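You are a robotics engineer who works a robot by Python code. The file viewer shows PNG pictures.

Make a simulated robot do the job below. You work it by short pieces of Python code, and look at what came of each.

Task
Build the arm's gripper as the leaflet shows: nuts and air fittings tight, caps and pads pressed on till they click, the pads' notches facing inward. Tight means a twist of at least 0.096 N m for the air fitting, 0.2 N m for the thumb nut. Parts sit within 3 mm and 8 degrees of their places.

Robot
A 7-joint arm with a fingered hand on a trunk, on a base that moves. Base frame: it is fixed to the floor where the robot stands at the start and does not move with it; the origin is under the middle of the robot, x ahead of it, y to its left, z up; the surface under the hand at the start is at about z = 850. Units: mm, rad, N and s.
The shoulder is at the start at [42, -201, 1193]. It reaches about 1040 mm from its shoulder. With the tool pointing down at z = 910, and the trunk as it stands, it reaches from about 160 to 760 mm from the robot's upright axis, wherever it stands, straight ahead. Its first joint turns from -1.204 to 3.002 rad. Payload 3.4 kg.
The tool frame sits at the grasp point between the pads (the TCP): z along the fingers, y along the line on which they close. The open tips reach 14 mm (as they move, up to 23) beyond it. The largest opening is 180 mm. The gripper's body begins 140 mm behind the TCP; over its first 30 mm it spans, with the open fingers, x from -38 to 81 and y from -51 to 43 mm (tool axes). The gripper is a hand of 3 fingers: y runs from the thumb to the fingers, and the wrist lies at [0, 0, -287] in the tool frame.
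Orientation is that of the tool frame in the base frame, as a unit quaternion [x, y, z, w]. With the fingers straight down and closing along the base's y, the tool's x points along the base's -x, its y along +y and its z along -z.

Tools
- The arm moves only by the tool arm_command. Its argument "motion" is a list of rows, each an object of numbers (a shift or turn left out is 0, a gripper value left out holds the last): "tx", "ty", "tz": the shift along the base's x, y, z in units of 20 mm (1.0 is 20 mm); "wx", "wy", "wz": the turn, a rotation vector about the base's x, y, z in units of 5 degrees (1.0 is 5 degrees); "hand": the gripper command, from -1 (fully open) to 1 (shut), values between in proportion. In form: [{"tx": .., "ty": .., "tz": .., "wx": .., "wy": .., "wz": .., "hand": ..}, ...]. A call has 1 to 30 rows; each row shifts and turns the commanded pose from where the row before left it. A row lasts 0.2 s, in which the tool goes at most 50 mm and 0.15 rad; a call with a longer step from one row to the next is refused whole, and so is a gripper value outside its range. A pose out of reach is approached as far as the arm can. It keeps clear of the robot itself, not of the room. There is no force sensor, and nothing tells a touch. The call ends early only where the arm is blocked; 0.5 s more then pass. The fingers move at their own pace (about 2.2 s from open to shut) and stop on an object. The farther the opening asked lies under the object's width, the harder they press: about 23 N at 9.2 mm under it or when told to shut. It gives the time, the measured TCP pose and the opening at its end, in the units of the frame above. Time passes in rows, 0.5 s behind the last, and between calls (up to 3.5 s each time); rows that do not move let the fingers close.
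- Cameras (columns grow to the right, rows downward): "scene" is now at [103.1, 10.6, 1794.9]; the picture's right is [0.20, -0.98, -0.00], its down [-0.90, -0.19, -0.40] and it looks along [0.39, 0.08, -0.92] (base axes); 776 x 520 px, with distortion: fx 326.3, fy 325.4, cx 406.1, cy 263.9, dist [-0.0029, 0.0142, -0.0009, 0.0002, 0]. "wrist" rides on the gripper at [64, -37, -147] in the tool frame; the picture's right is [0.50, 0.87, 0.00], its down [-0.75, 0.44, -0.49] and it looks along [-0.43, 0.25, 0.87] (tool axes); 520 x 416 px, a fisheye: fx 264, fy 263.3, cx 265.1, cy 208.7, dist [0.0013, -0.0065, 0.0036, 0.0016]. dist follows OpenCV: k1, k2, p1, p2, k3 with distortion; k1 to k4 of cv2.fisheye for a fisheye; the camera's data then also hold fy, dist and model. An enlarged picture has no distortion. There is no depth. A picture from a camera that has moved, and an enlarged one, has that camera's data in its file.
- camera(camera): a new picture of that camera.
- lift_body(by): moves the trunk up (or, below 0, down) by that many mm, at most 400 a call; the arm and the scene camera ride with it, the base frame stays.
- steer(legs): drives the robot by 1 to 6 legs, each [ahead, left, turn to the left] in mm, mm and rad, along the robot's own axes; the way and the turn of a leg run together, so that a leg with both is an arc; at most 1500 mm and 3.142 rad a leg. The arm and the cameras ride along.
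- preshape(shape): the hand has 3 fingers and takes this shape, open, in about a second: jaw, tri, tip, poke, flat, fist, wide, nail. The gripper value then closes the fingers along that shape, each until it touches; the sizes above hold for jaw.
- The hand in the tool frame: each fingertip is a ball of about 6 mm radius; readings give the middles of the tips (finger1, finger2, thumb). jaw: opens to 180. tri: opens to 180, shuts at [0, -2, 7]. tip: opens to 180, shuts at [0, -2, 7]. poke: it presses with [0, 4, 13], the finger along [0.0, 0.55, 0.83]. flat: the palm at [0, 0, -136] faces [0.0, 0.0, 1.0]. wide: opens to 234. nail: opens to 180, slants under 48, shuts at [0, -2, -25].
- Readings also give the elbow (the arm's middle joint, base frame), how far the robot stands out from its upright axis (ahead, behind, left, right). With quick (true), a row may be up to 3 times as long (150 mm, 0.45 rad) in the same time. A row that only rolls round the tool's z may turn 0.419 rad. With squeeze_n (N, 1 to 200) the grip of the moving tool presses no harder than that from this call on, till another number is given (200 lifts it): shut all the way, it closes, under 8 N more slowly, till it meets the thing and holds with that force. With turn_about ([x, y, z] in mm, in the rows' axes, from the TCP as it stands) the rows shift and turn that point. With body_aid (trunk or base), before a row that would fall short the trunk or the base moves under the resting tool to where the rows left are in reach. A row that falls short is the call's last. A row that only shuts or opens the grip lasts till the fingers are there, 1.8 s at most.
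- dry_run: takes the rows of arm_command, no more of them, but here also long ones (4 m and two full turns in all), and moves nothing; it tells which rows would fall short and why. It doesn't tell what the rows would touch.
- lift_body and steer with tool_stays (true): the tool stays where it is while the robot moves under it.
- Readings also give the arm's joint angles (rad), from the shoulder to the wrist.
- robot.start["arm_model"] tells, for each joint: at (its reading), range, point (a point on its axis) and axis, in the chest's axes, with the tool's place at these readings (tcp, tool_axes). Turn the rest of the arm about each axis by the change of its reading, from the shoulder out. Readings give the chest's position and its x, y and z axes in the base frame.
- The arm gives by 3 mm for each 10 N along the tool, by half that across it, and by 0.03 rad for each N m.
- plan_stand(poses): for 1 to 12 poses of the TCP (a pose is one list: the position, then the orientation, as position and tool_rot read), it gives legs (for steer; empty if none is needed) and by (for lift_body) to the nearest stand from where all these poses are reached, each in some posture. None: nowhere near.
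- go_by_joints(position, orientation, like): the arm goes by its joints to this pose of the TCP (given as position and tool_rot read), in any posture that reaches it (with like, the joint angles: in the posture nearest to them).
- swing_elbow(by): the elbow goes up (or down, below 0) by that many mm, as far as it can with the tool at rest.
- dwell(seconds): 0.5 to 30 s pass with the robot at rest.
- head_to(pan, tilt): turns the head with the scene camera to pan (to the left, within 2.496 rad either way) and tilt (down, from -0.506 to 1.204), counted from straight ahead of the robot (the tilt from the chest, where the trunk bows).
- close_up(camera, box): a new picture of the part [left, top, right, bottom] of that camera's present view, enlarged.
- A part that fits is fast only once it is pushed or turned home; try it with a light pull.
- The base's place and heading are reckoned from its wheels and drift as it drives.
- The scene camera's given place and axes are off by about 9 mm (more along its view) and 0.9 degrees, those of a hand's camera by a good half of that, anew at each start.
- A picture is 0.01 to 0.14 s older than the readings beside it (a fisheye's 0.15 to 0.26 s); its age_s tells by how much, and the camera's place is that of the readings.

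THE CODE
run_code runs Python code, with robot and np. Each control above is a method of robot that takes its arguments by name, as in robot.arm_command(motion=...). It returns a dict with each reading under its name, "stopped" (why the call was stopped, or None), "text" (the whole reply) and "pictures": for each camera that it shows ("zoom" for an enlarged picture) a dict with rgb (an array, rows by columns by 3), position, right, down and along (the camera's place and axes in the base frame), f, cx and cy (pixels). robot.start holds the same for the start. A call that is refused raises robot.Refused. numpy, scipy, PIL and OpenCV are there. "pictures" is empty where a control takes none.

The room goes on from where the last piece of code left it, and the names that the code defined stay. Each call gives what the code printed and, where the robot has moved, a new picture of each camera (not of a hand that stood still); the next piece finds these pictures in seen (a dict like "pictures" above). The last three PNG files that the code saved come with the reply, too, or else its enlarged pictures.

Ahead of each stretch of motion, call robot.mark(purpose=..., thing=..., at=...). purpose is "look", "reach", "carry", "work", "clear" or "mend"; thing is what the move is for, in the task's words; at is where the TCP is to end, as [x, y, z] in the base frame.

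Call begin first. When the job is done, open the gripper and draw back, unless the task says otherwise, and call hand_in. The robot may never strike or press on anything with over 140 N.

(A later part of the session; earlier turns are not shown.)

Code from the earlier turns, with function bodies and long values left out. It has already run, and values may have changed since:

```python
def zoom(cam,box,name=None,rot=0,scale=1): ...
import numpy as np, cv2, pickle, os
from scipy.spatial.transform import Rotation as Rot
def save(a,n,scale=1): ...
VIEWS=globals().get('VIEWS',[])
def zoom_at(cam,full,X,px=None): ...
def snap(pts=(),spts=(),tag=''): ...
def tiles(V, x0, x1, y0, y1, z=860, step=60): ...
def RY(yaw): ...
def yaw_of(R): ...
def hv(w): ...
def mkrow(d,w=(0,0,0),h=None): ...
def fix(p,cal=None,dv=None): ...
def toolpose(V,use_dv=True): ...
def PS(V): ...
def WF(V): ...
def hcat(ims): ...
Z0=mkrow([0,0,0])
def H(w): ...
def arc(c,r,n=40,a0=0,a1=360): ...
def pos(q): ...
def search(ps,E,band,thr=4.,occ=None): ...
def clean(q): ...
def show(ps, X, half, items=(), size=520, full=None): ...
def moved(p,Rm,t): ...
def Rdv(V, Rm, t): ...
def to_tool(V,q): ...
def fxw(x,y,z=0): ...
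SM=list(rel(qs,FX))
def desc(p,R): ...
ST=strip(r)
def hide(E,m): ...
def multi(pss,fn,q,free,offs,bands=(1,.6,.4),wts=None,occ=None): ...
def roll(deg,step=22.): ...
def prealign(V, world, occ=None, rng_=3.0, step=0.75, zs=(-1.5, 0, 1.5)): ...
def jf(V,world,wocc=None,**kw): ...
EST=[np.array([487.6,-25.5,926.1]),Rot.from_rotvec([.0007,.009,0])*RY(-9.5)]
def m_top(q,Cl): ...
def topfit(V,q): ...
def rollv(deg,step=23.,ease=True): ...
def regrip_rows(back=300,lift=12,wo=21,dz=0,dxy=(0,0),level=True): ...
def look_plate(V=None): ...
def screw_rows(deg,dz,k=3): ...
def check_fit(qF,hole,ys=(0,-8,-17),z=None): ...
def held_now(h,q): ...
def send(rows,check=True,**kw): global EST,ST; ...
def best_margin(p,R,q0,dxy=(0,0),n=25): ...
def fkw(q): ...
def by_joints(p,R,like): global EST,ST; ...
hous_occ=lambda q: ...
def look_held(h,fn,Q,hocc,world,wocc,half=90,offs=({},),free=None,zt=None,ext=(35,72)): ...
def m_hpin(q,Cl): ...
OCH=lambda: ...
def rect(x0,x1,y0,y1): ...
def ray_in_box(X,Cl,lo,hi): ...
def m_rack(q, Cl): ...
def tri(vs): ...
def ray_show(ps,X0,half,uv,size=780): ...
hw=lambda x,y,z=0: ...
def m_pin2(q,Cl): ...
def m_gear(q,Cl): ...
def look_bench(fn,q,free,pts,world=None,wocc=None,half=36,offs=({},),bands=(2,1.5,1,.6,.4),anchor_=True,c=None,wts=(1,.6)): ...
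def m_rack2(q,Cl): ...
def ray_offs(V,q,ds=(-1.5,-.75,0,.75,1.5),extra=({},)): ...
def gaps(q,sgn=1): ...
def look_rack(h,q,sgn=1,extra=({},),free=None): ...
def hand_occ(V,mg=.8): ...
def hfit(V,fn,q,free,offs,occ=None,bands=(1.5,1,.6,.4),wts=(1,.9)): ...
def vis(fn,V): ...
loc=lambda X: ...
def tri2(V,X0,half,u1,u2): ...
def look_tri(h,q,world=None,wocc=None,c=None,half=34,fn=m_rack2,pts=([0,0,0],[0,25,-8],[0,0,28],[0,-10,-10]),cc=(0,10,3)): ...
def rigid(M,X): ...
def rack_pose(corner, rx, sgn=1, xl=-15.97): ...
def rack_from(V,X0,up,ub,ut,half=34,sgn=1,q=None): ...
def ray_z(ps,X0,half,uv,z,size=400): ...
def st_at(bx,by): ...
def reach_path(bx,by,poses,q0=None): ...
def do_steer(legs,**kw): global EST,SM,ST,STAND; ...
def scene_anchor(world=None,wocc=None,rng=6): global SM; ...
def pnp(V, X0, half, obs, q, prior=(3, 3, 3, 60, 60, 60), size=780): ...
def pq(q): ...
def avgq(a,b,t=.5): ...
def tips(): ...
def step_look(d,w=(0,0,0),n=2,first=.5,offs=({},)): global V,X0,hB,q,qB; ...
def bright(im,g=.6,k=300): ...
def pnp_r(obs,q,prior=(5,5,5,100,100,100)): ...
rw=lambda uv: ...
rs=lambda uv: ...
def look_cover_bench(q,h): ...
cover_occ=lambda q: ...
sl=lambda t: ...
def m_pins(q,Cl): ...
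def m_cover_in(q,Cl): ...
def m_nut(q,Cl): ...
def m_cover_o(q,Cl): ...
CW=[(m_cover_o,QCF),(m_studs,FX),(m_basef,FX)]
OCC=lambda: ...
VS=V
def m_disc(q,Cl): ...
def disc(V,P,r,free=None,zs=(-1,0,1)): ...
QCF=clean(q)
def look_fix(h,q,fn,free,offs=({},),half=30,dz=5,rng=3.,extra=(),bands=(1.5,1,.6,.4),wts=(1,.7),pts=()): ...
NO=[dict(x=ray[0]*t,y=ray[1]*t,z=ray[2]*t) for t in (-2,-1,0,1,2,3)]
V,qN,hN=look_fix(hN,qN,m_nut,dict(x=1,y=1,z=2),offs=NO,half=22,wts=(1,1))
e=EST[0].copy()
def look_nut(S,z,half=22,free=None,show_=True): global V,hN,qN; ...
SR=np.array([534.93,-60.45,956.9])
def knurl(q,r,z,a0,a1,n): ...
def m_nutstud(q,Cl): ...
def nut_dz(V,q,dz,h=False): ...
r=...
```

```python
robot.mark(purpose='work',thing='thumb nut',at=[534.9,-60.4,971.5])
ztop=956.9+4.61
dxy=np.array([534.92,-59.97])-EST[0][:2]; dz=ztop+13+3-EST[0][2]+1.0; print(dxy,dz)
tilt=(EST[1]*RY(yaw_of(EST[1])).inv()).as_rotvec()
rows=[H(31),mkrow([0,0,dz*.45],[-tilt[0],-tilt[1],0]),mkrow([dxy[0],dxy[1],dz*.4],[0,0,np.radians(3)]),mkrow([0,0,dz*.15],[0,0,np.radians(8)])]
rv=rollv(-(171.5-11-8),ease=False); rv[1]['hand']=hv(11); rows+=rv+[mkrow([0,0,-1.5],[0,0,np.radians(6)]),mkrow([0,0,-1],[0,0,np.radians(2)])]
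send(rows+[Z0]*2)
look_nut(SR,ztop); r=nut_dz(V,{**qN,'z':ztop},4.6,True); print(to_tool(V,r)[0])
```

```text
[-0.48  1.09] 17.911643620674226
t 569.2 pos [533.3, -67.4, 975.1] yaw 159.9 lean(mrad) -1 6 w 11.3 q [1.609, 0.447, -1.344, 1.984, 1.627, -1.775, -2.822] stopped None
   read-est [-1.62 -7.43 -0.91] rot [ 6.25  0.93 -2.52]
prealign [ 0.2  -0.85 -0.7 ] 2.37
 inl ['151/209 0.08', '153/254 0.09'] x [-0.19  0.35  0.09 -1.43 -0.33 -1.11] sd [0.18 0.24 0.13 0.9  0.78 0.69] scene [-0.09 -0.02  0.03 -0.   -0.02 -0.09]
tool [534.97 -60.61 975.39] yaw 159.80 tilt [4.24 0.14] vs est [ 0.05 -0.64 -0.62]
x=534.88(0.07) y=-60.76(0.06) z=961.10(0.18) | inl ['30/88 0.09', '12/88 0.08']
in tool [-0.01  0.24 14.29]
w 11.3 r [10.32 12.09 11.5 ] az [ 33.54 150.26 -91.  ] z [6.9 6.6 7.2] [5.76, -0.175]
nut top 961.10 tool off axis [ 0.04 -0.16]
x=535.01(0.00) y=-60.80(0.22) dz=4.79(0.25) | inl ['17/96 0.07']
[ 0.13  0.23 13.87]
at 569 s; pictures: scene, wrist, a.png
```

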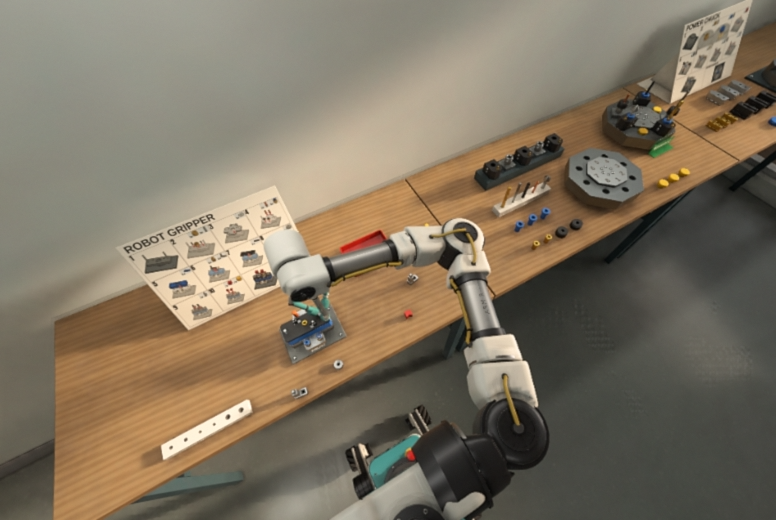

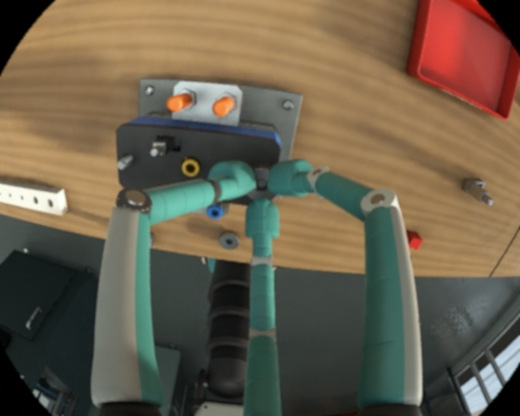

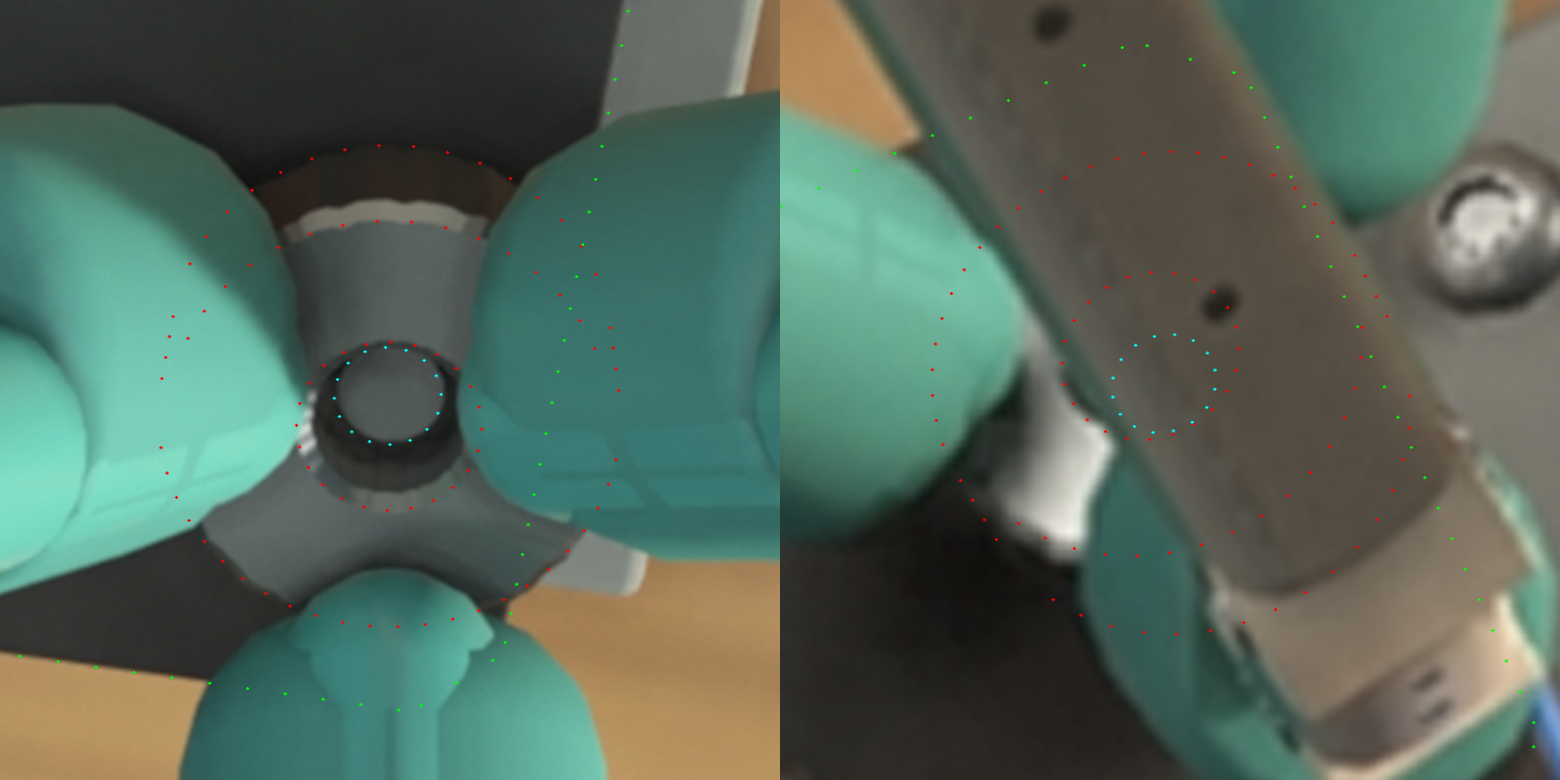

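```python
def spin_rows(deg,press,dz=-1.1):
    return [mkrow([0,0,-press*.6]),mkrow([0,0,-press*.4],[0,0,-np.radians(2)]),mkrow([0,0,0],[0,0,-np.radians(12)])]+rollv((deg-34)/2,ease=False)+[mkrow([0,0,dz],[0,0,-np.radians(8)])]+rollv((deg-34)/2,ease=False)+[mkrow([0,0,0],[0,0,-np.radians(12)])]
robot.mark(purpose='work',thing='thumb nut',at=[534.9,-60.4,971.0])
zc=EST[0][2]
send(spin_rows(324,3.8,-.9)+[Z0]*2); zc-=4.7
look_nut(SR,960.4); print('pressed by',EST[0][2]-zc)
r=multi([PS(V)],m_nutstud,{**qN,'z':960.4,'dz':3.5},dict(x=1,y=1,dz=1),[dict(x=a,y=b,dz=c) for a in (-.5,.5) for b in (-.5,.5) for c in (0,1)],bands=(.8,.5,.35)); print(to_tool(V,r)[0])
```

```text
t 574.0 pos [534.2, -68.0, 974.7] yaw -164.0 lean(mrad) -0 2 w 10.8 q [1.731, 0.461, -1.473, 1.977, 1.696, -1.662, 2.815] stopped None
   read-est [-0.77 -7.39  4.01] rot [-1.36 -2.33  3.2 ]
prealign [-1.55  0.2   0.7 ] 2.28
 inl ['136/163 0.07', '160/254 0.09'] x [-0.07  0.31 -0.76 -0.1   1.05 -1.08] sd [0.2  0.27 0.15 1.23 1.05 0.71] scene [-0.03  0.09 -0.    0.01 -0.02 -0.14]
tool [533.14 -60.06 970.69] yaw -164.07 tilt [5.83 3.45] vs est [-1.83  0.55 -0.  ]
x=534.81(0.07) y=-60.20(0.11) z=960.02(0.15) | inl ['11/88 0.08', '16/88 0.12']
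in tool [ 1.58  0.67 10.66]
w 10.8 r [11.01 12.09 11.5 ] az [ 29.36 150.26 -91.  ] z [7.2 6.6 7.2] [0.175, -5.76]
nut top 960.02 tool off axis [-1.79  0.39]
pressed by -0.0003340112516525551
x=534.46(0.12) y=-60.27(0.14) dz=3.67(0.40) | inl ['17/96 0.11']
[ 1.23  0.63 10.28]
at 574 s; pictures: scene, wrist, a.png
```

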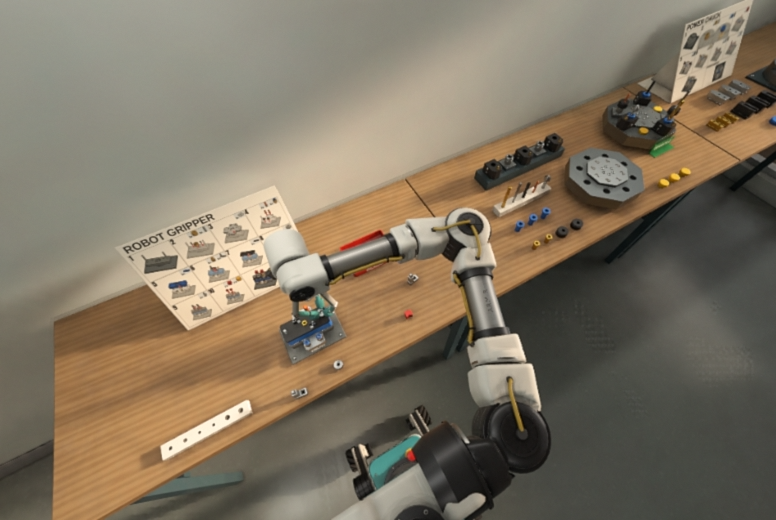

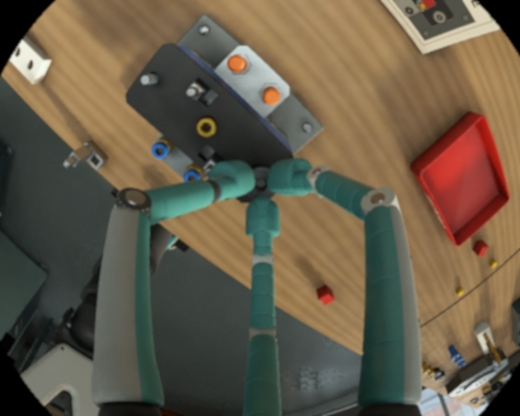

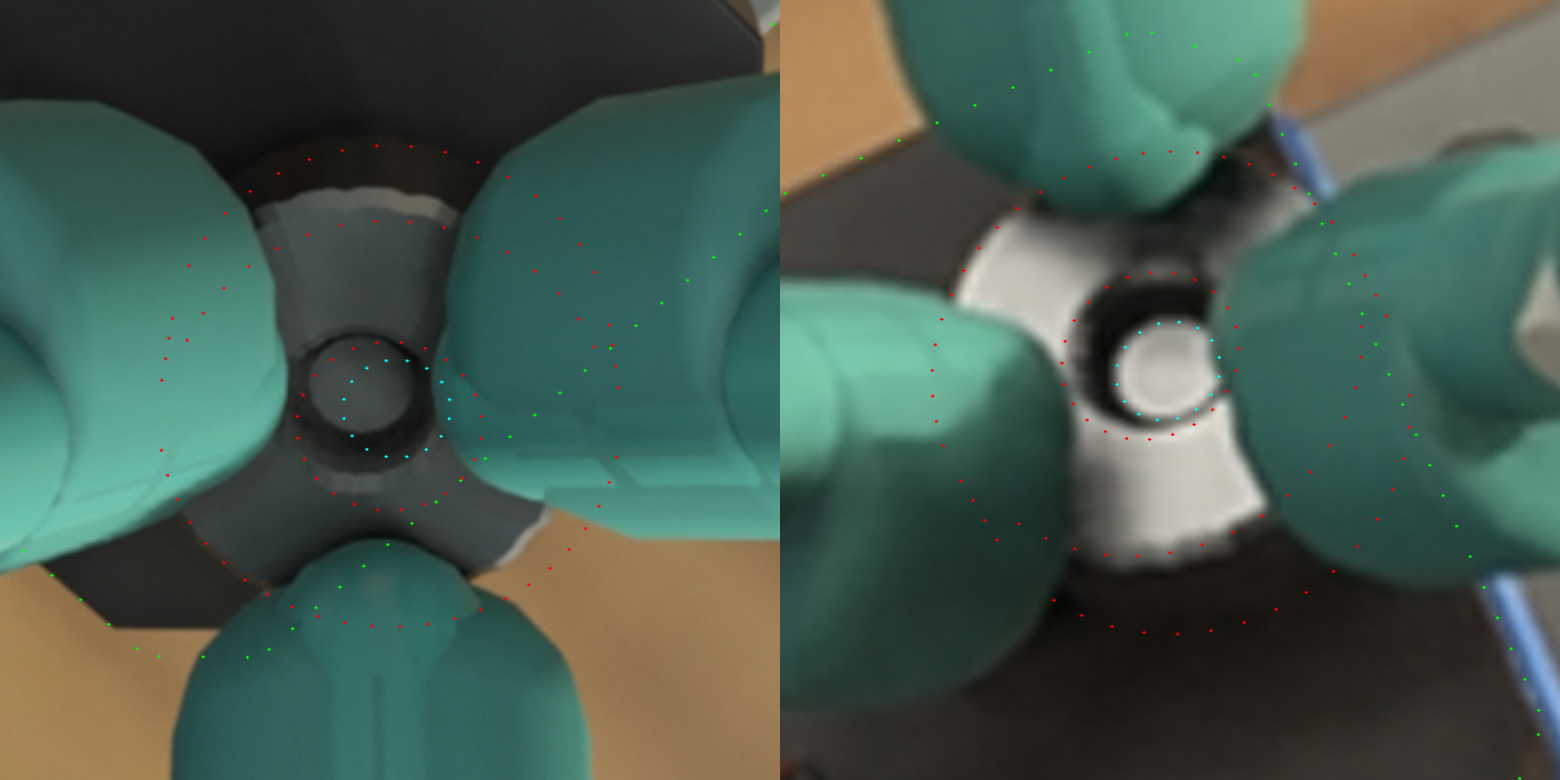

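```python
OFF=np.array([1.1,7.8,0.6])
def from_read(): EST[0]=np.array(ST['position'])+OFF
def nut_h(S,dz0,half=16):
    # anchor, then the nut's height from the stud's top seen in (or above) its bore
    global V,qN
    from_read(); o=pos(QCF); c=S+[0,0,dz0]
    V=snap(spts=[c]+[o+[0,a,0] for a in (-40,40)]+[fxw(-45,30,-20),fxw(-45,-50,-20)]); tiles(V,o[0]-62,o[0]+62,o[1]-85,o[1]+85,z=915,step=70); V['wz'].append(zoom_at('wrist',V['w'],c))
    Rdv(V,np.eye(3),EST[0]-toolpose(V)[0]); jf(V,CW,OCC())
    r=clean(multi([PS(V)],m_nutstud,{**qN,'x':S[0],'y':S[1],'z':c[2],'dz':dz0},dict(x=1,y=1,dz=1),[dict(x=a,y=b,dz=c) for a in (-.6,0,.6) for b in (-.6,0,.6) for c in (-.5,.5)],bands=(.8,.5,.35)))
    print('tool',desc(*toolpose(V)),'off axis',EST[0][:2]-pos(r)[:2],'nut top in tool %.2f'%(EST[0][2]-S[2]-r['dz']),'dz %.2f'%r['dz']); tips()
    save(hcat([bright(show(PS(V),pos(r),half,[(m_nutstud,r)],700),.7,300),bright(show(V['SS'],pos(r),half*1.5,[(m_nutstud,r)],700),.8,280)]),'a.png'); return r
r=nut_h(SR,3.6)
```

```text
prealign [-0.5 -1.2 -0.7] 2.74
 inl ['171/208 0.07', '160/258 0.09'] x [-0.34  0.25 -0.5  -1.25 -0.95 -0.91] sd [0.2  0.22 0.12 0.83 1.02 0.7 ] scene [ 0.   -0.   -0.    0.01 -0.02 -0.16]
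x=534.84(0.07) y=-60.56(0.07) dz=3.69(0.23) | inl ['38/96 0.07']
tool [534.55 -61.29 974.11] yaw -164.06 tilt [4.67 1.46] off axis [-0.29 -0.73] nut top in tool 13.52 dz 3.69
w 10.8 r [11.01 12.09 11.5 ] az [ 29.36 150.26 -91.  ] z [7.2 6.6 7.2] [0.175, -5.76]
at 574 s; pictures: a.png
```

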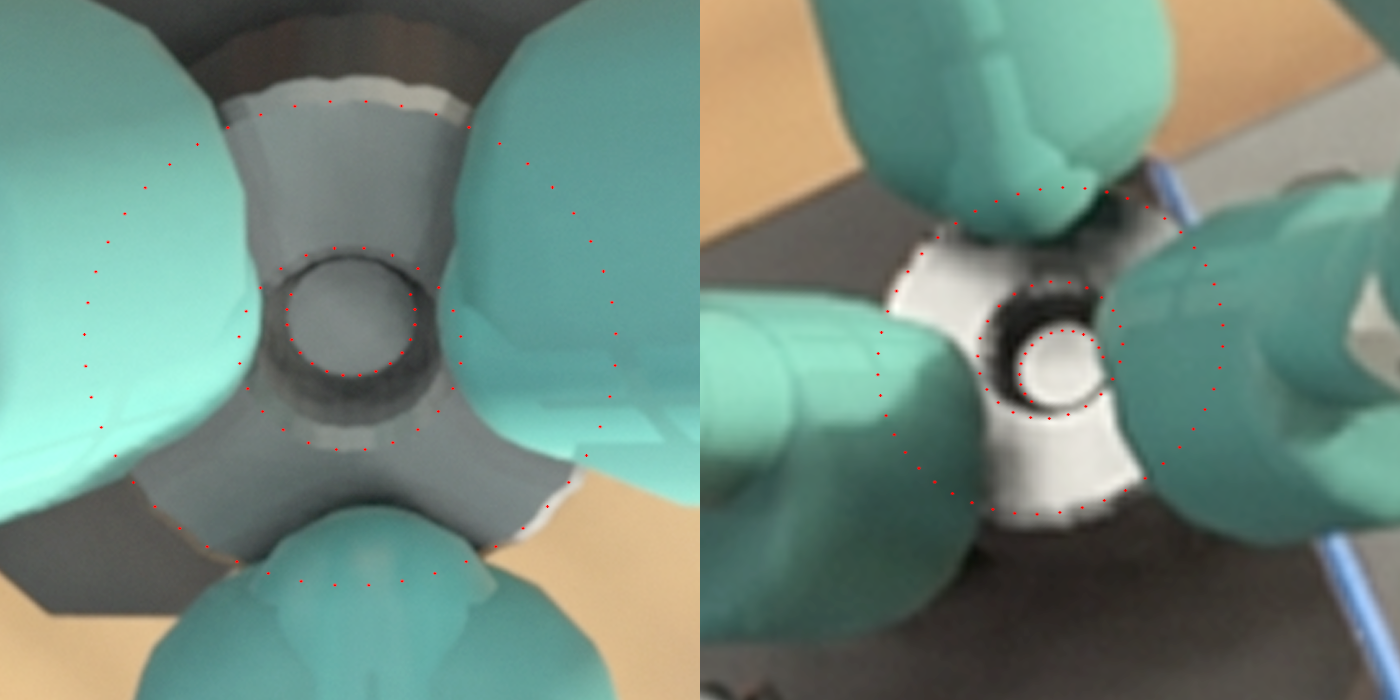

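```python
def back_rows(deg,lift):
    return [mkrow([0,0,lift*.75]),mkrow([0,0,lift*.25],[0,0,np.radians(3)]),mkrow([0,0,0],[0,0,np.radians(13)])]+rollv(-(deg-29),step=23.5,ease=False)+[mkrow([0,0,0],[0,0,np.radians(13)])]
def spin_cycle(S,dz_now,pressed,press=2.6,deg=324,dxy=(0,0),pitch=1.15):
    robot.mark(purpose='work',thing='thumb nut',at=[float(S[0]),float(S[1]),float(S[2]+dz_now+13.5-pitch*deg/360)])
    rows=back_rows(deg,pressed+2.2); rows[1]['tx']=dxy[0]/20; rows[1]['ty']=dxy[1]/20
    send(rows); send(spin_rows(deg,2.2+press,-pitch*deg/360)+[Z0])
    return nut_h(S,dz_now-pitch*deg/360)
r=spin_cycle(SR,r['dz'],3.4,dxy=(.15,.4))
r=spin_cycle(SR,r['dz'],2.6)
```

```text
t 578.0 pos [532.8, -67.0, 975.6] yaw 159.9 lean(mrad) -2 2 w 11.4 q [1.646, 0.45, -1.379, 1.984, 1.649, -1.745, -2.824] stopped None
   read-est [-1.9  -6.11 -4.11] rot [-2.32  3.19 -1.48]
t 582.6 pos [533.3, -68.7, 972.9] yaw -164.0 lean(mrad) 1 6 w 12.0 q [1.819, 0.463, -1.564, 1.981, 1.738, -1.585, 2.81] stopped None
   read-est [-1.4  -7.81 -0.98] rot [ 1.55 -2.61  0.84]
prealign [ 1.25  0.2  -0.7 ] 2.52
 inl ['161/208 0.06', '160/262 0.09'] x [ 0.26 -0.17  0.69 -0.24 -0.04 -0.5 ] sd [0.18 0.21 0.12 0.84 0.8  0.68] scene [ 0.07 -0.11 -0.02 -0.01 -0.03 -0.12]
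x=535.13(0.06) y=-61.01(0.06) dz=2.46(0.20) | inl ['60/96 0.08']
tool [535.89 -60.88 973.5 ] yaw -164.07 tilt [ 3.06 -2.34] off axis [0.76 0.13] nut top in tool 14.14 dz 2.46
w 12.0 r [14.51 12.09 11.5 ] az [ 29.74 150.26 -91.  ] z [7.1 6.6 7.2] [0.175, -5.76]
t 586.7 pos [533.6, -67.7, 973.9] yaw 159.6 lean(mrad) -1 6 w 11.7 q [1.641, 0.452, -1.372, 1.984, 1.646, -1.751, -2.82] stopped None
   read-est [-2.29 -6.82 -4.4 ] rot [ 5.17  4.62 -5.62]
t 591.3 pos [533.0, -68.2, 971.1] yaw -164.0 lean(mrad) 3 8 w 11.4 q [1.778, 0.466, -1.538, 1.984, 1.714, -1.604, 2.81] stopped None
   read-est [-2.89 -7.32 -1.37] rot [ 5.42 -0.51  0.99]
prealign [ 0.9  -0.85  0.7 ] 2.72
 inl ['175/208 0.07', '172/264 0.09'] x [ 0.02 -0.05  0.12 -0.49 -0.82 -0.37] sd [0.17 0.21 0.12 0.81 0.76 0.64] scene [-0.02  0.05 -0.05  0.02  0.01 -0.16]
x=534.98(0.06) y=-61.22(0.06) dz=1.62(0.20) | inl ['49/96 0.06']
tool [535.13 -61.35 972.5 ] yaw -163.96 tilt [ 6.58 -2.23] off axis [ 0.15 -0.13] nut top in tool 13.99 dz 1.62
w 11.4 r [11.14 11.45 11.5 ] az [ 40.27 152.99 -91.  ] z [6.8 6.2 7.2] [0.175, -5.76]
at 591 s; pictures: scene, wrist, a.png
```

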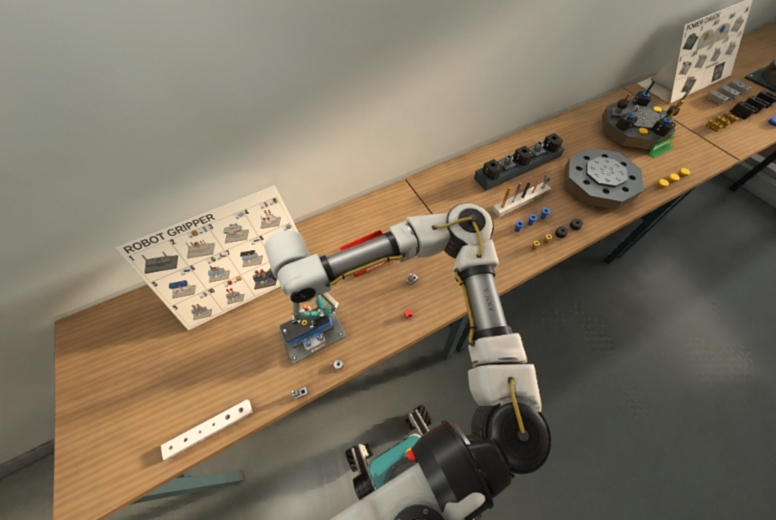

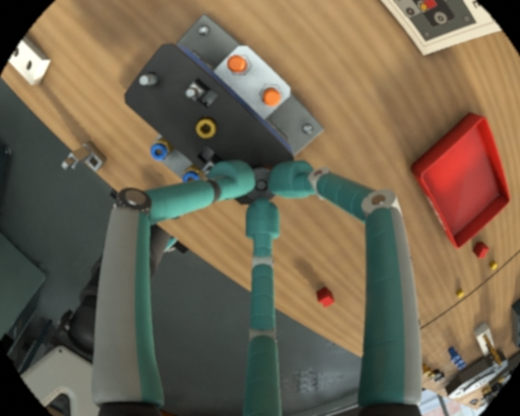

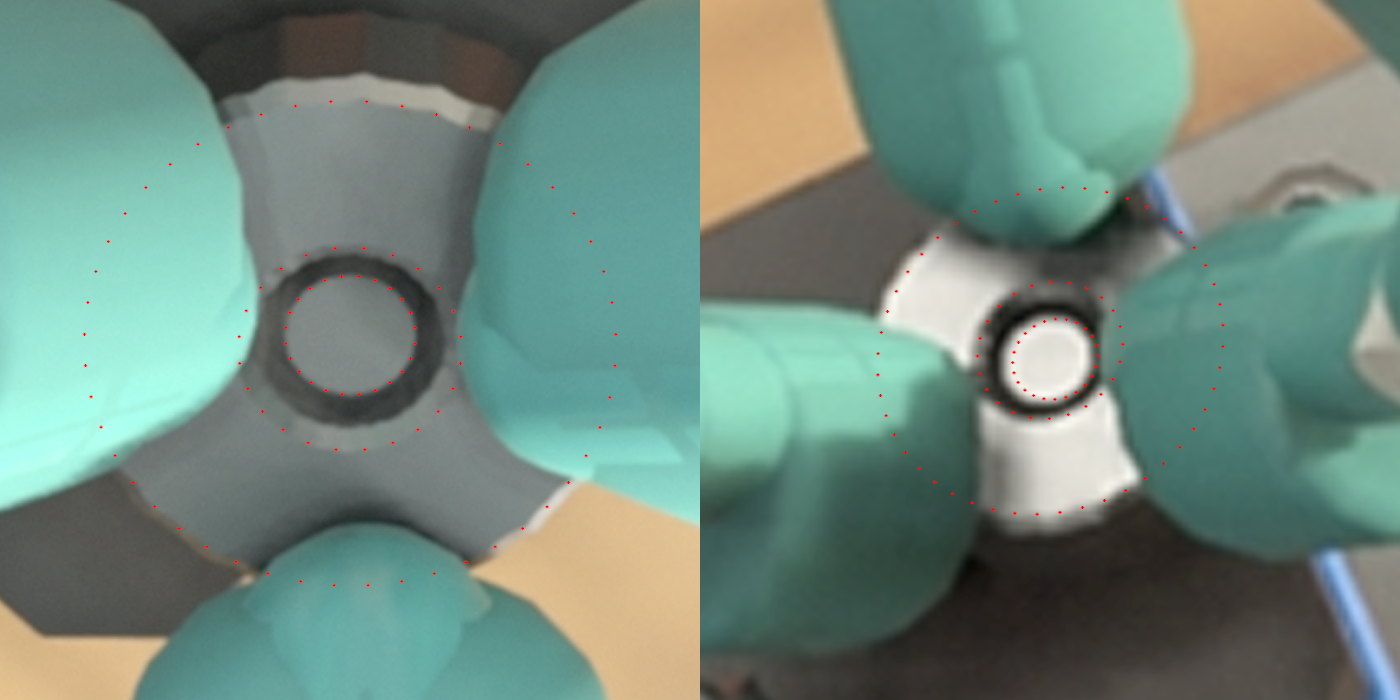

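```python
def spin_cycle(S,dz_now,pressed,press=2.6,deg=324,dxy=(0,0),pitch=1.15,lift=3.0):
    robot.mark(purpose='work',thing='thumb nut',at=[float(S[0]),float(S[1]),float(S[2]+dz_now+13.8-pitch*deg/360)])
    rows=back_rows(deg,pressed+lift); rows[1]['tx']=dxy[0]/20; rows[1]['ty']=dxy[1]/20
    send(rows); send(spin_rows(deg,lift+press,-pitch*deg/360)+[Z0])
    return nut_h(S,dz_now-pitch*deg/360)
for k in range(3):
    d0=r['dz']; r=spin_cycle(SR,d0,2.6)
    if d0-r['dz']<.6: break
```

```text
t 595.4 pos [531.0, -67.7, 973.1] yaw 160.1 lean(mrad) -1 6 w 10.8 q [1.613, 0.449, -1.349, 1.988, 1.63, -1.77, -2.824] stopped None
   read-est [-4.13 -6.35 -5.  ] rot [2.24 6.6  0.58]
t 599.9 pos [533.9, -68.1, 971.6] yaw -163.8 lean(mrad) 1 4 w 10.5 q [1.751, 0.463, -1.506, 1.984, 1.698, -1.635, 2.813] stopped None
   read-est [-1.23 -6.75  0.13] rot [-2.34  0.8   2.91]
prealign [ 0.55 -0.85 -1.4 ] 2.64
 inl ['164/207 0.07', '172/259 0.09'] x [ 0.06 -0.2   0.77 -0.65 -0.8   0.03] sd [0.17 0.2  0.11 0.81 0.8  0.66] scene [-0.01  0.06 -0.05 -0.06 -0.01 -0.06]
x=535.09(0.06) y=-61.01(0.06) dz=0.44(0.20) | inl ['52/96 0.06']
tool [535.74 -61.45 971.56] yaw -163.90 tilt [ 2.08 -1.51] off axis [ 0.64 -0.43] nut top in tool 14.23 dz 0.44
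w 10.5 r [12.18 11.15 11.5 ] az [ 29.51 145.6  -91.  ] z [7.8 6.9 7.2] [0.175, -5.76]
t 604.0 pos [533.4, -67.4, 973.1] yaw 159.7 lean(mrad) -1 6 w 11.8 q [1.625, 0.447, -1.351, 1.984, 1.637, -1.77, -2.819] stopped None
   read-est [-2.34 -5.95 -4.06] rot [ 5.47  3.38 -6.69]
t 608.5 pos [534.0, -67.9, 969.1] yaw -163.9 lean(mrad) -3 10 w 11.1 q [1.724, 0.461, -1.482, 1.979, 1.688, -1.653, 2.813] stopped None
   read-est [-1.74 -6.45 -1.43] rot [ 7.54  4.9  -0.06]
prealign [ 0.2 -0.5  0. ] 2.79
 inl ['169/207 0.07', '172/265 0.09'] x [ 0.13 -0.22  0.38 -0.79  0.02 -1.49] sd [0.17 0.22 0.11 0.9  0.85 0.72] scene [ 0.08  0.    0.04 -0.05 -0.02 -0.06]
x=534.83(0.06) y=-61.27(0.06) dz=-0.38(0.21) | inl ['56/96 0.08']
tool [535.35 -60.86 970.13] yaw -163.96 tilt [5.67 2.55] off axis [0.52 0.4 ] nut top in tool 13.60 dz -0.38
w 11.1 r [12.18 13.64 12.  ] az [ 29.51 143.05 -89.52] z [6.3 8.5 8.7] [0.175, -5.76]
t 612.6 pos [532.9, -68.2, 971.2] yaw 160.0 lean(mrad) 3 6 w 12.3 q [1.648, 0.454, -1.393, 1.988, 1.644, -1.731, -2.824] stopped None
   read-est [-2.45 -7.34 -4.53] rot [-0.52 -1.74 -1.33]
t 617.2 pos [533.8, -67.4, 967.9] yaw -163.9 lean(mrad) -1 8 w 12.4 q [1.806, 0.464, -1.569, 1.981, 1.731, -1.576, 2.805] stopped None
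   read-est [-1.55 -6.54 -1.19] rot [ 2.26 -1.43  1.  ]
prealign [0.55 0.2  0.  ] 2.92
 inl ['169/201 0.08', '178/261 0.09'] x [ 0.44 -0.14  0.78 -0.88  0.85 -1.08] sd [0.18 0.23 0.14 0.91 0.83 0.71] scene [-0.1   0.09  0.   -0.09 -0.02 -0.02]
x=534.53(0.06) y=-61.43(0.06) dz=-0.49(0.23) | inl ['50/96 0.08']
tool [535.71 -59.61 969.37] yaw -163.94 tilt [ 6.39 -0.02] off axis [1.18 1.82] nut top in tool 12.96 dz -0.49
w 12.4 r [13.15 14.8  13.1 ] az [ 21.88 153.09 -89.56] z [8.1 8.  8.8] [0.175, -5.76]
at 617 s; pictures: scene, wrist, a.png
```

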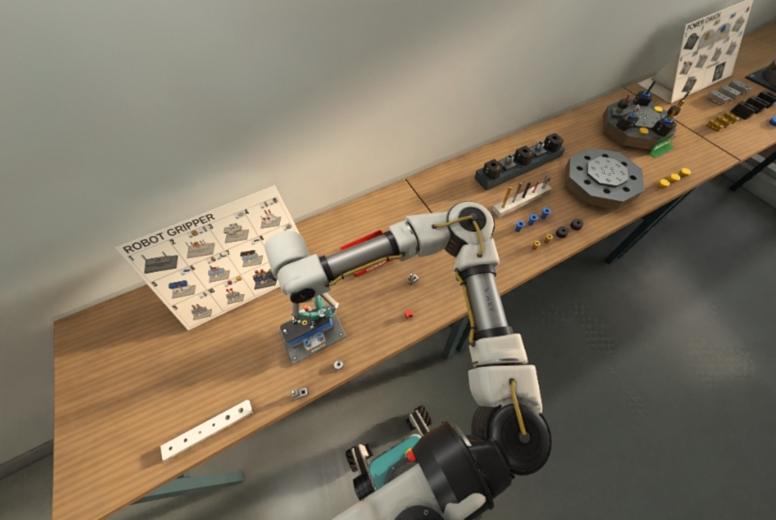

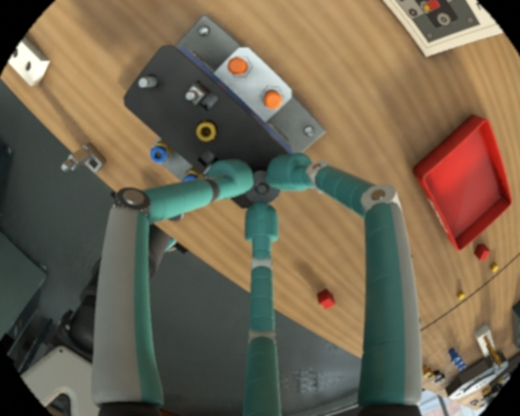

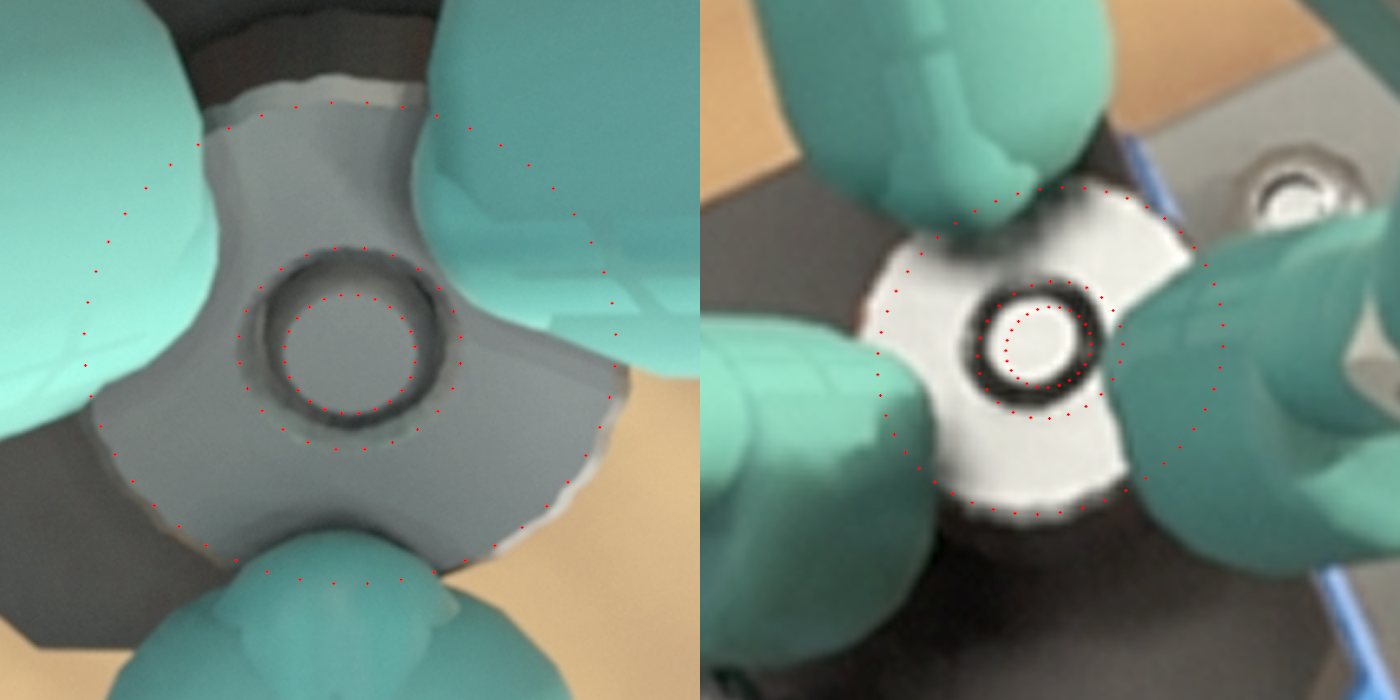

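```python
ztop=956.9-.5
robot.mark(purpose='work',thing='thumb nut',at=[534.9,-60.5,959.8])
e=EST[0].copy(); zc=e[2]-2.6
tilt=(EST[1]*RY(yaw_of(EST[1])).inv()).as_rotvec(); back=(-54-yaw_of(EST[1]))%360
rows=[mkrow([0,0,5.5]),mkrow([-.6,-1.0,1.5],[-tilt[0]*.7,-tilt[1]*.7,np.radians(4)],hv(36))]+rollv(-(back-4-8),ease=False)+[mkrow([0,0,0],[0,0,np.radians(8)]),Z0]
dz=959.8-(zc+7); rows+=[mkrow([0,0,dz*a]) for a in (.2,.35,.3,.15)]
send(rows+[Z0]*3)
r=nut_h(SR,-.5)
```

```text
t 620.6 pos [532.8, -67.7, 958.0] yaw -54.0 lean(mrad) -1 -2 w 35.6 q [1.73, 0.464, -1.504, 1.993, 1.677, -1.639, 0.902] stopped None
   read-est [-2.31 -7.09 -4.4 ] rot [-0.99 -0.85 -0.02]
prealign [ 0.9 -1.9  0.7] 2.68
 inl ['165/212 0.06', '172/271 0.09'] x [-0.19 -0.05 -0.41  1.1  -0.61 -1.63] sd [0.15 0.22 0.1  0.96 0.73 0.61] scene [-0.02 -0.05 -0.02 -0.09 -0.04  0.06]
x=535.02(0.05) y=-61.02(0.04) dz=-0.15(0.18) | inl ['87/96 0.08']
tool [534.65 -61.8  958.9 ] yaw -54.05 tilt [-0.93 -3.69] off axis [-0.38 -0.77] nut top in tool 2.14 dz -0.15
w 35.6 r [24.15 24.27 25.2 ] az [ 30.07 150.37 -89.55] z [7.  6.2 7.9] [2.094, -3.84]
at 621 s; pictures: scene, wrist, a.png
```

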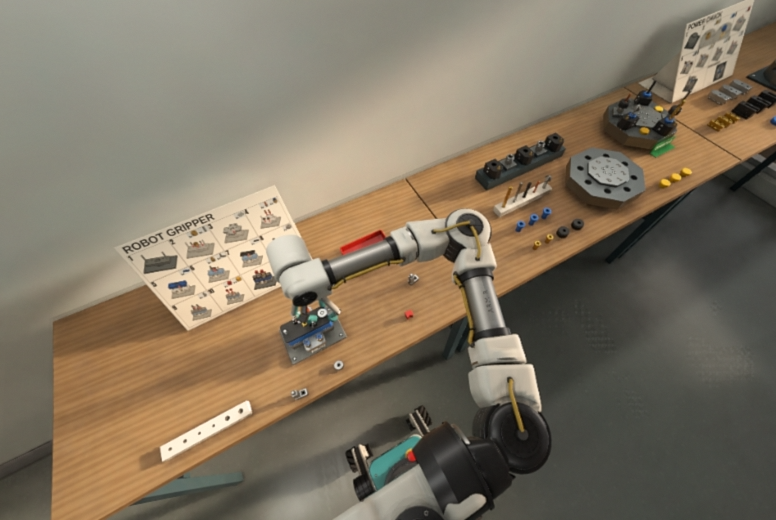

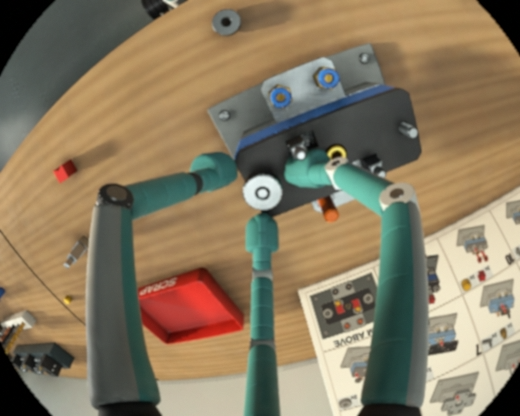

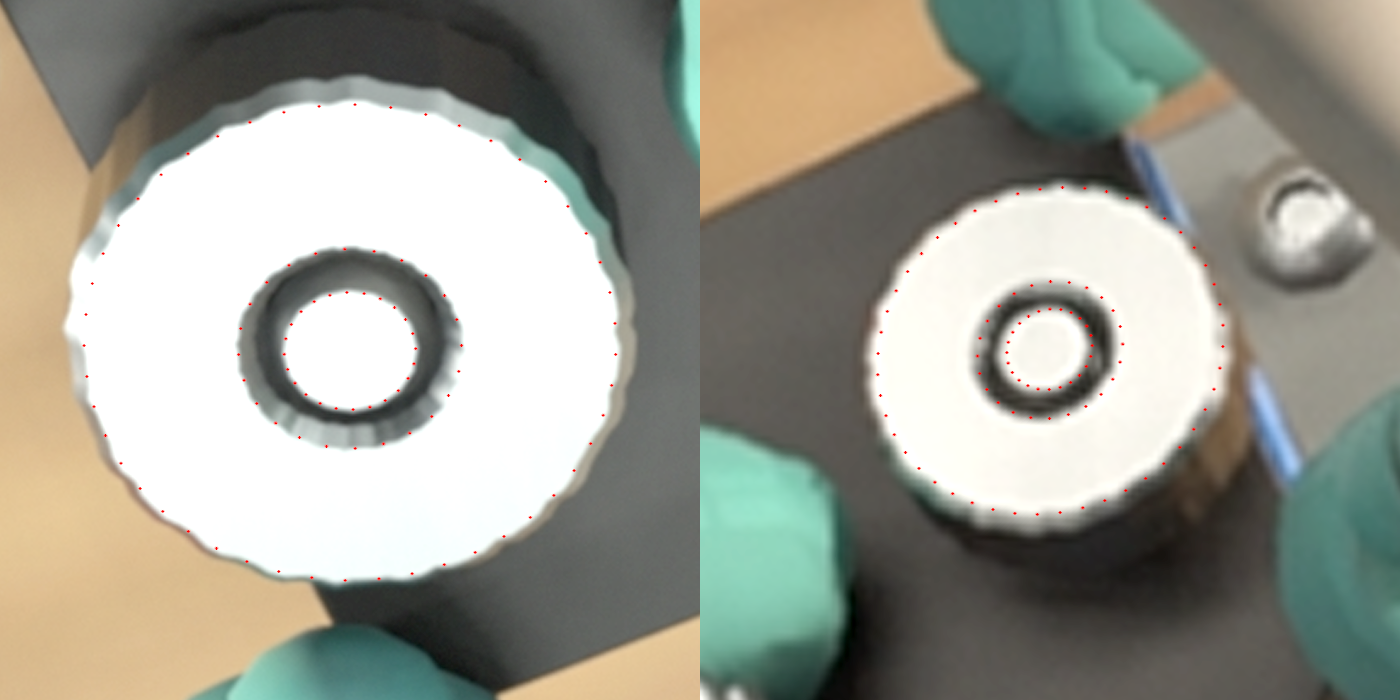

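```python
s=robot.camera(camera='scene')['pictures']['scene']
z1=zoom('scene',[185,295,185+45,295+30]); z2=zoom('scene',[250,262,250+45,262+30]); z3=zoom('scene',[275,250,275+45,250+30])
w=robot.camera(camera='wrist')['pictures']['wrist']
z4=zoom('wrist',[345,250,345+86,250+86]); z5=zoom('wrist',[430,210,430+86,210+86]);z6=zoom('wrist',[434,290,434+86,290+86])
R_=lambda z,h:cv2.resize(z['rgb'],(int(z['rgb'].shape[1]*h/z['rgb'].shape[0]),h),interpolation=cv2.INTER_CUBIC)
save(hcat([R_(z,380) for z in (z1,z2,z3)]),'a.png'); save(hcat([R_(z,520) for z in (z4,z5,z6)]),'b.png')
Xn=np.array([409.4,-40,856]); 
save(hcat([bright(show([fix(zoom_at('wrist',w,Xn),dv=V.get('dv'))],Xn,22,[],600),.8,280),bright(show(PS(VS),Xn,22,[],600,full=WF(VS)),.8,280),bright(show([moved(zoom_at('scene',s,Xn),*SM)],Xn,30,[],600),.8,280)]),'c.png')
```

```text
at 621 s; pictures: a.png, b.png, c.png
```

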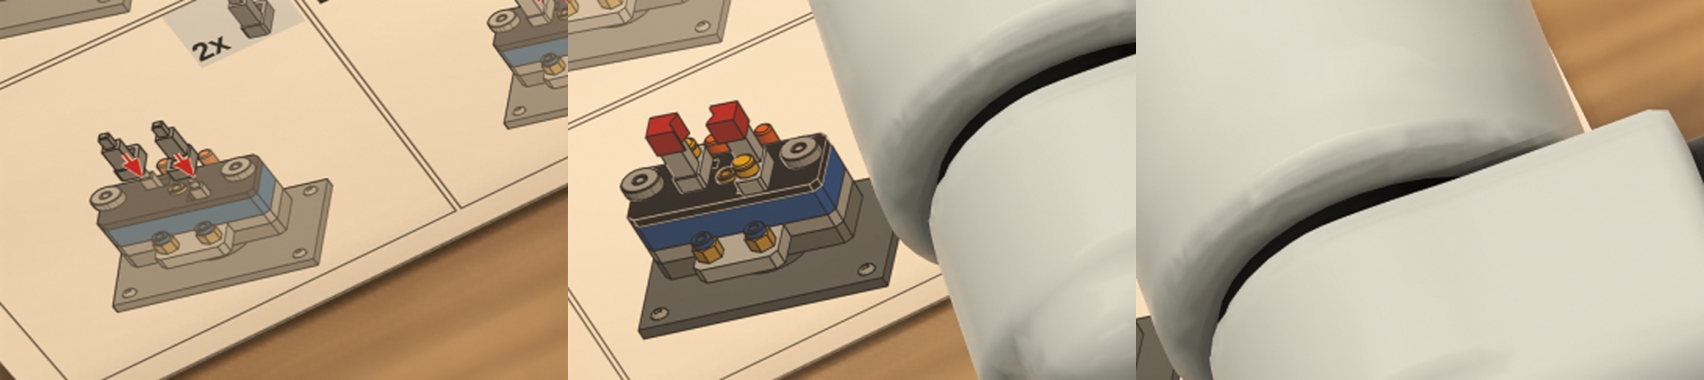

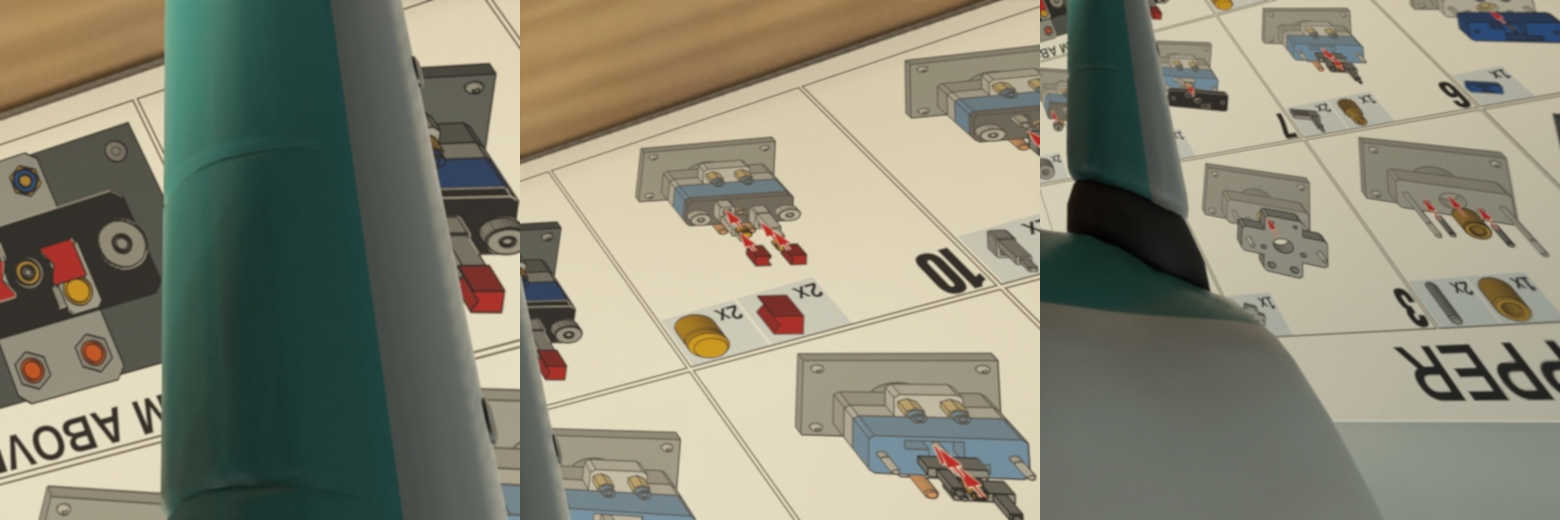

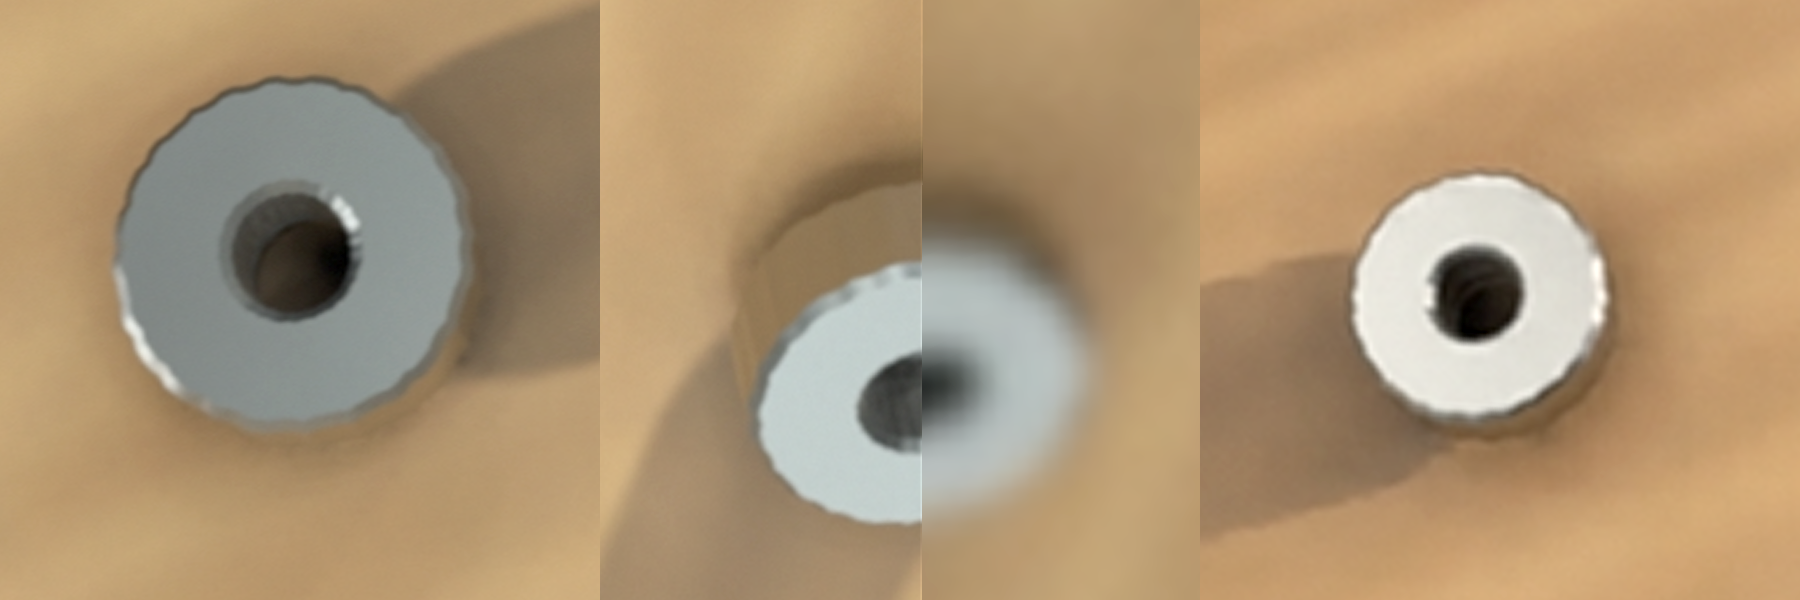

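```python
def knurl_phase(V,r,ks=None,verbose=True):
    ps=PS(V); C=ps[0]['position']; n=360; E=arc((0,0,0),12.15,n); E[:,:3]+=pos(r)
    Y,nn,ok,s=search(ps,E,.45,3.); a=np.radians((np.arange(n)+.5)*360/n)
    # radius of the found edge in the nut's top plane
    d=Y-C; P=C+d*((r['z']-C[2])/d[:,2])[:,None]; rr=np.hypot(*(P[:,:2]-pos(r)[:2]).T); ok=ok&(np.abs(rr-12.15)<.6); out={}
    for k in (ks or [NK]):
        A=np.c_[np.ones(n),np.cos(a),np.sin(a),np.cos(2*a),np.sin(2*a),np.cos(k*a),np.sin(k*a)]; c=np.linalg.lstsq(A[ok],rr[ok],rcond=None)[0]
        out[k]=(round(float(np.hypot(c[5],c[6])),3),round(float(np.degrees(np.arctan2(c[6],c[5]))/k%(360/k)),2))
    if verbose: print('knurl',ok.sum(),out)
    return out
knurl_phase(V,r,list(range(12,37,2)))
```

```text
knurl 333 {12: (0.014, 19.41), 14: (0.015, 22.93), 16: (0.007, 8.8), 18: (0.008, 0.24), 20: (0.008, 8.42), 22: (0.006, 10.96), 24: (0.089, 2.89), 26: (0.013, 2.09), 28: (0.005, 11.46), 30: (0.007, 4.99), 32: (0.003, 6.31), 34: (0.011, 9.22), 36: (0.017, 1.64)}
at 621 s; pictures: none, as the robot has not moved
```

```python
NK=24
for W in VIEWS[-14:-7]:
    if abs(yaw_of(Rot.from_quat(W['st']['tool_rot']))-66.5)<1 and W['st']['position'][2]<961:
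        rr_=nut_dz(W,{**qN,'x':534.9,'y':-60.4,'z':961.8},4.9); print(W['id'],W['st']['t']); knurl_phase(W,rr_)
robot.mark(purpose='work',thing='thumb nut',at=[535.,-61.,959.5])
send([mkrow([.35,.7,.6]),H(0),Z0],squeeze_n=16); tips()
send(rollv(36,step=10)+[Z0]*2)
r=nut_h(SR,-.2); knurl_phase(V,r)
```

```text
x=534.97(0.04) y=-60.54(0.05) dz=4.93(0.18) | inl ['66/96 0.05']
211 562.2
knurl 227 {24: (0.091, 14.9)}
x=534.94(0.04) y=-60.48(0.05) dz=4.96(0.18) | inl ['67/96 0.05']
212 563.3
knurl 232 {24: (0.093, 14.96)}
t 622.7 pos [533.6, -67.5, 959.0] yaw -54.0 lean(mrad) -1 -2 w 22.2 q [1.73, 0.461, -1.503, 1.99, 1.677, -1.639, 0.906] stopped None
   read-est [-1.4 -6.4 -0.5] rot [-0.86  4.6   0.86]
w 22.2 r [16.42 15.23 16.8 ] az [ 32.82 147.88 -90.34] z [6.7 7.1 7.9] [2.094, -3.84]
t 624.5 pos [534.6, -67.4, 958.7] yaw -90.0 lean(mrad) -3 0 w 21.7 q [1.733, 0.459, -1.524, 1.984, 1.679, -1.621, 1.527] stopped None
   read-est [-0.4 -6.3 -0.8] rot [2.92 5.27 0.88]
prealign [-0.15 -0.5  -1.4 ] 2.45
 inl ['170/197 0.07', '150/261 0.10'] x [-0.11  0.24  0.03 -0.97 -0.17 -0.45] sd [0.14 0.19 0.12 0.85 0.7  0.56] scene [-0.05  0.1   0.02 -0.03 -0.05 -0.  ]
x=535.08(0.04) y=-60.03(0.05) dz=-0.32(0.16) | inl ['78/96 0.06']
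tool [535.44 -60.03 958.  ] yaw -90.09 tilt [-1.51  3.88] off axis [0.36 0.  ] nut top in tool 1.42 dz -0.32
w 21.7 r [16.39 15.97 15.42] az [ 19.98 139.83 -87.03] z [6.6 6.2 7.2] [1.396, -4.538]
knurl 220 {24: (0.073, 1.86)}
at 625 s; pictures: scene, wrist, a.png
```

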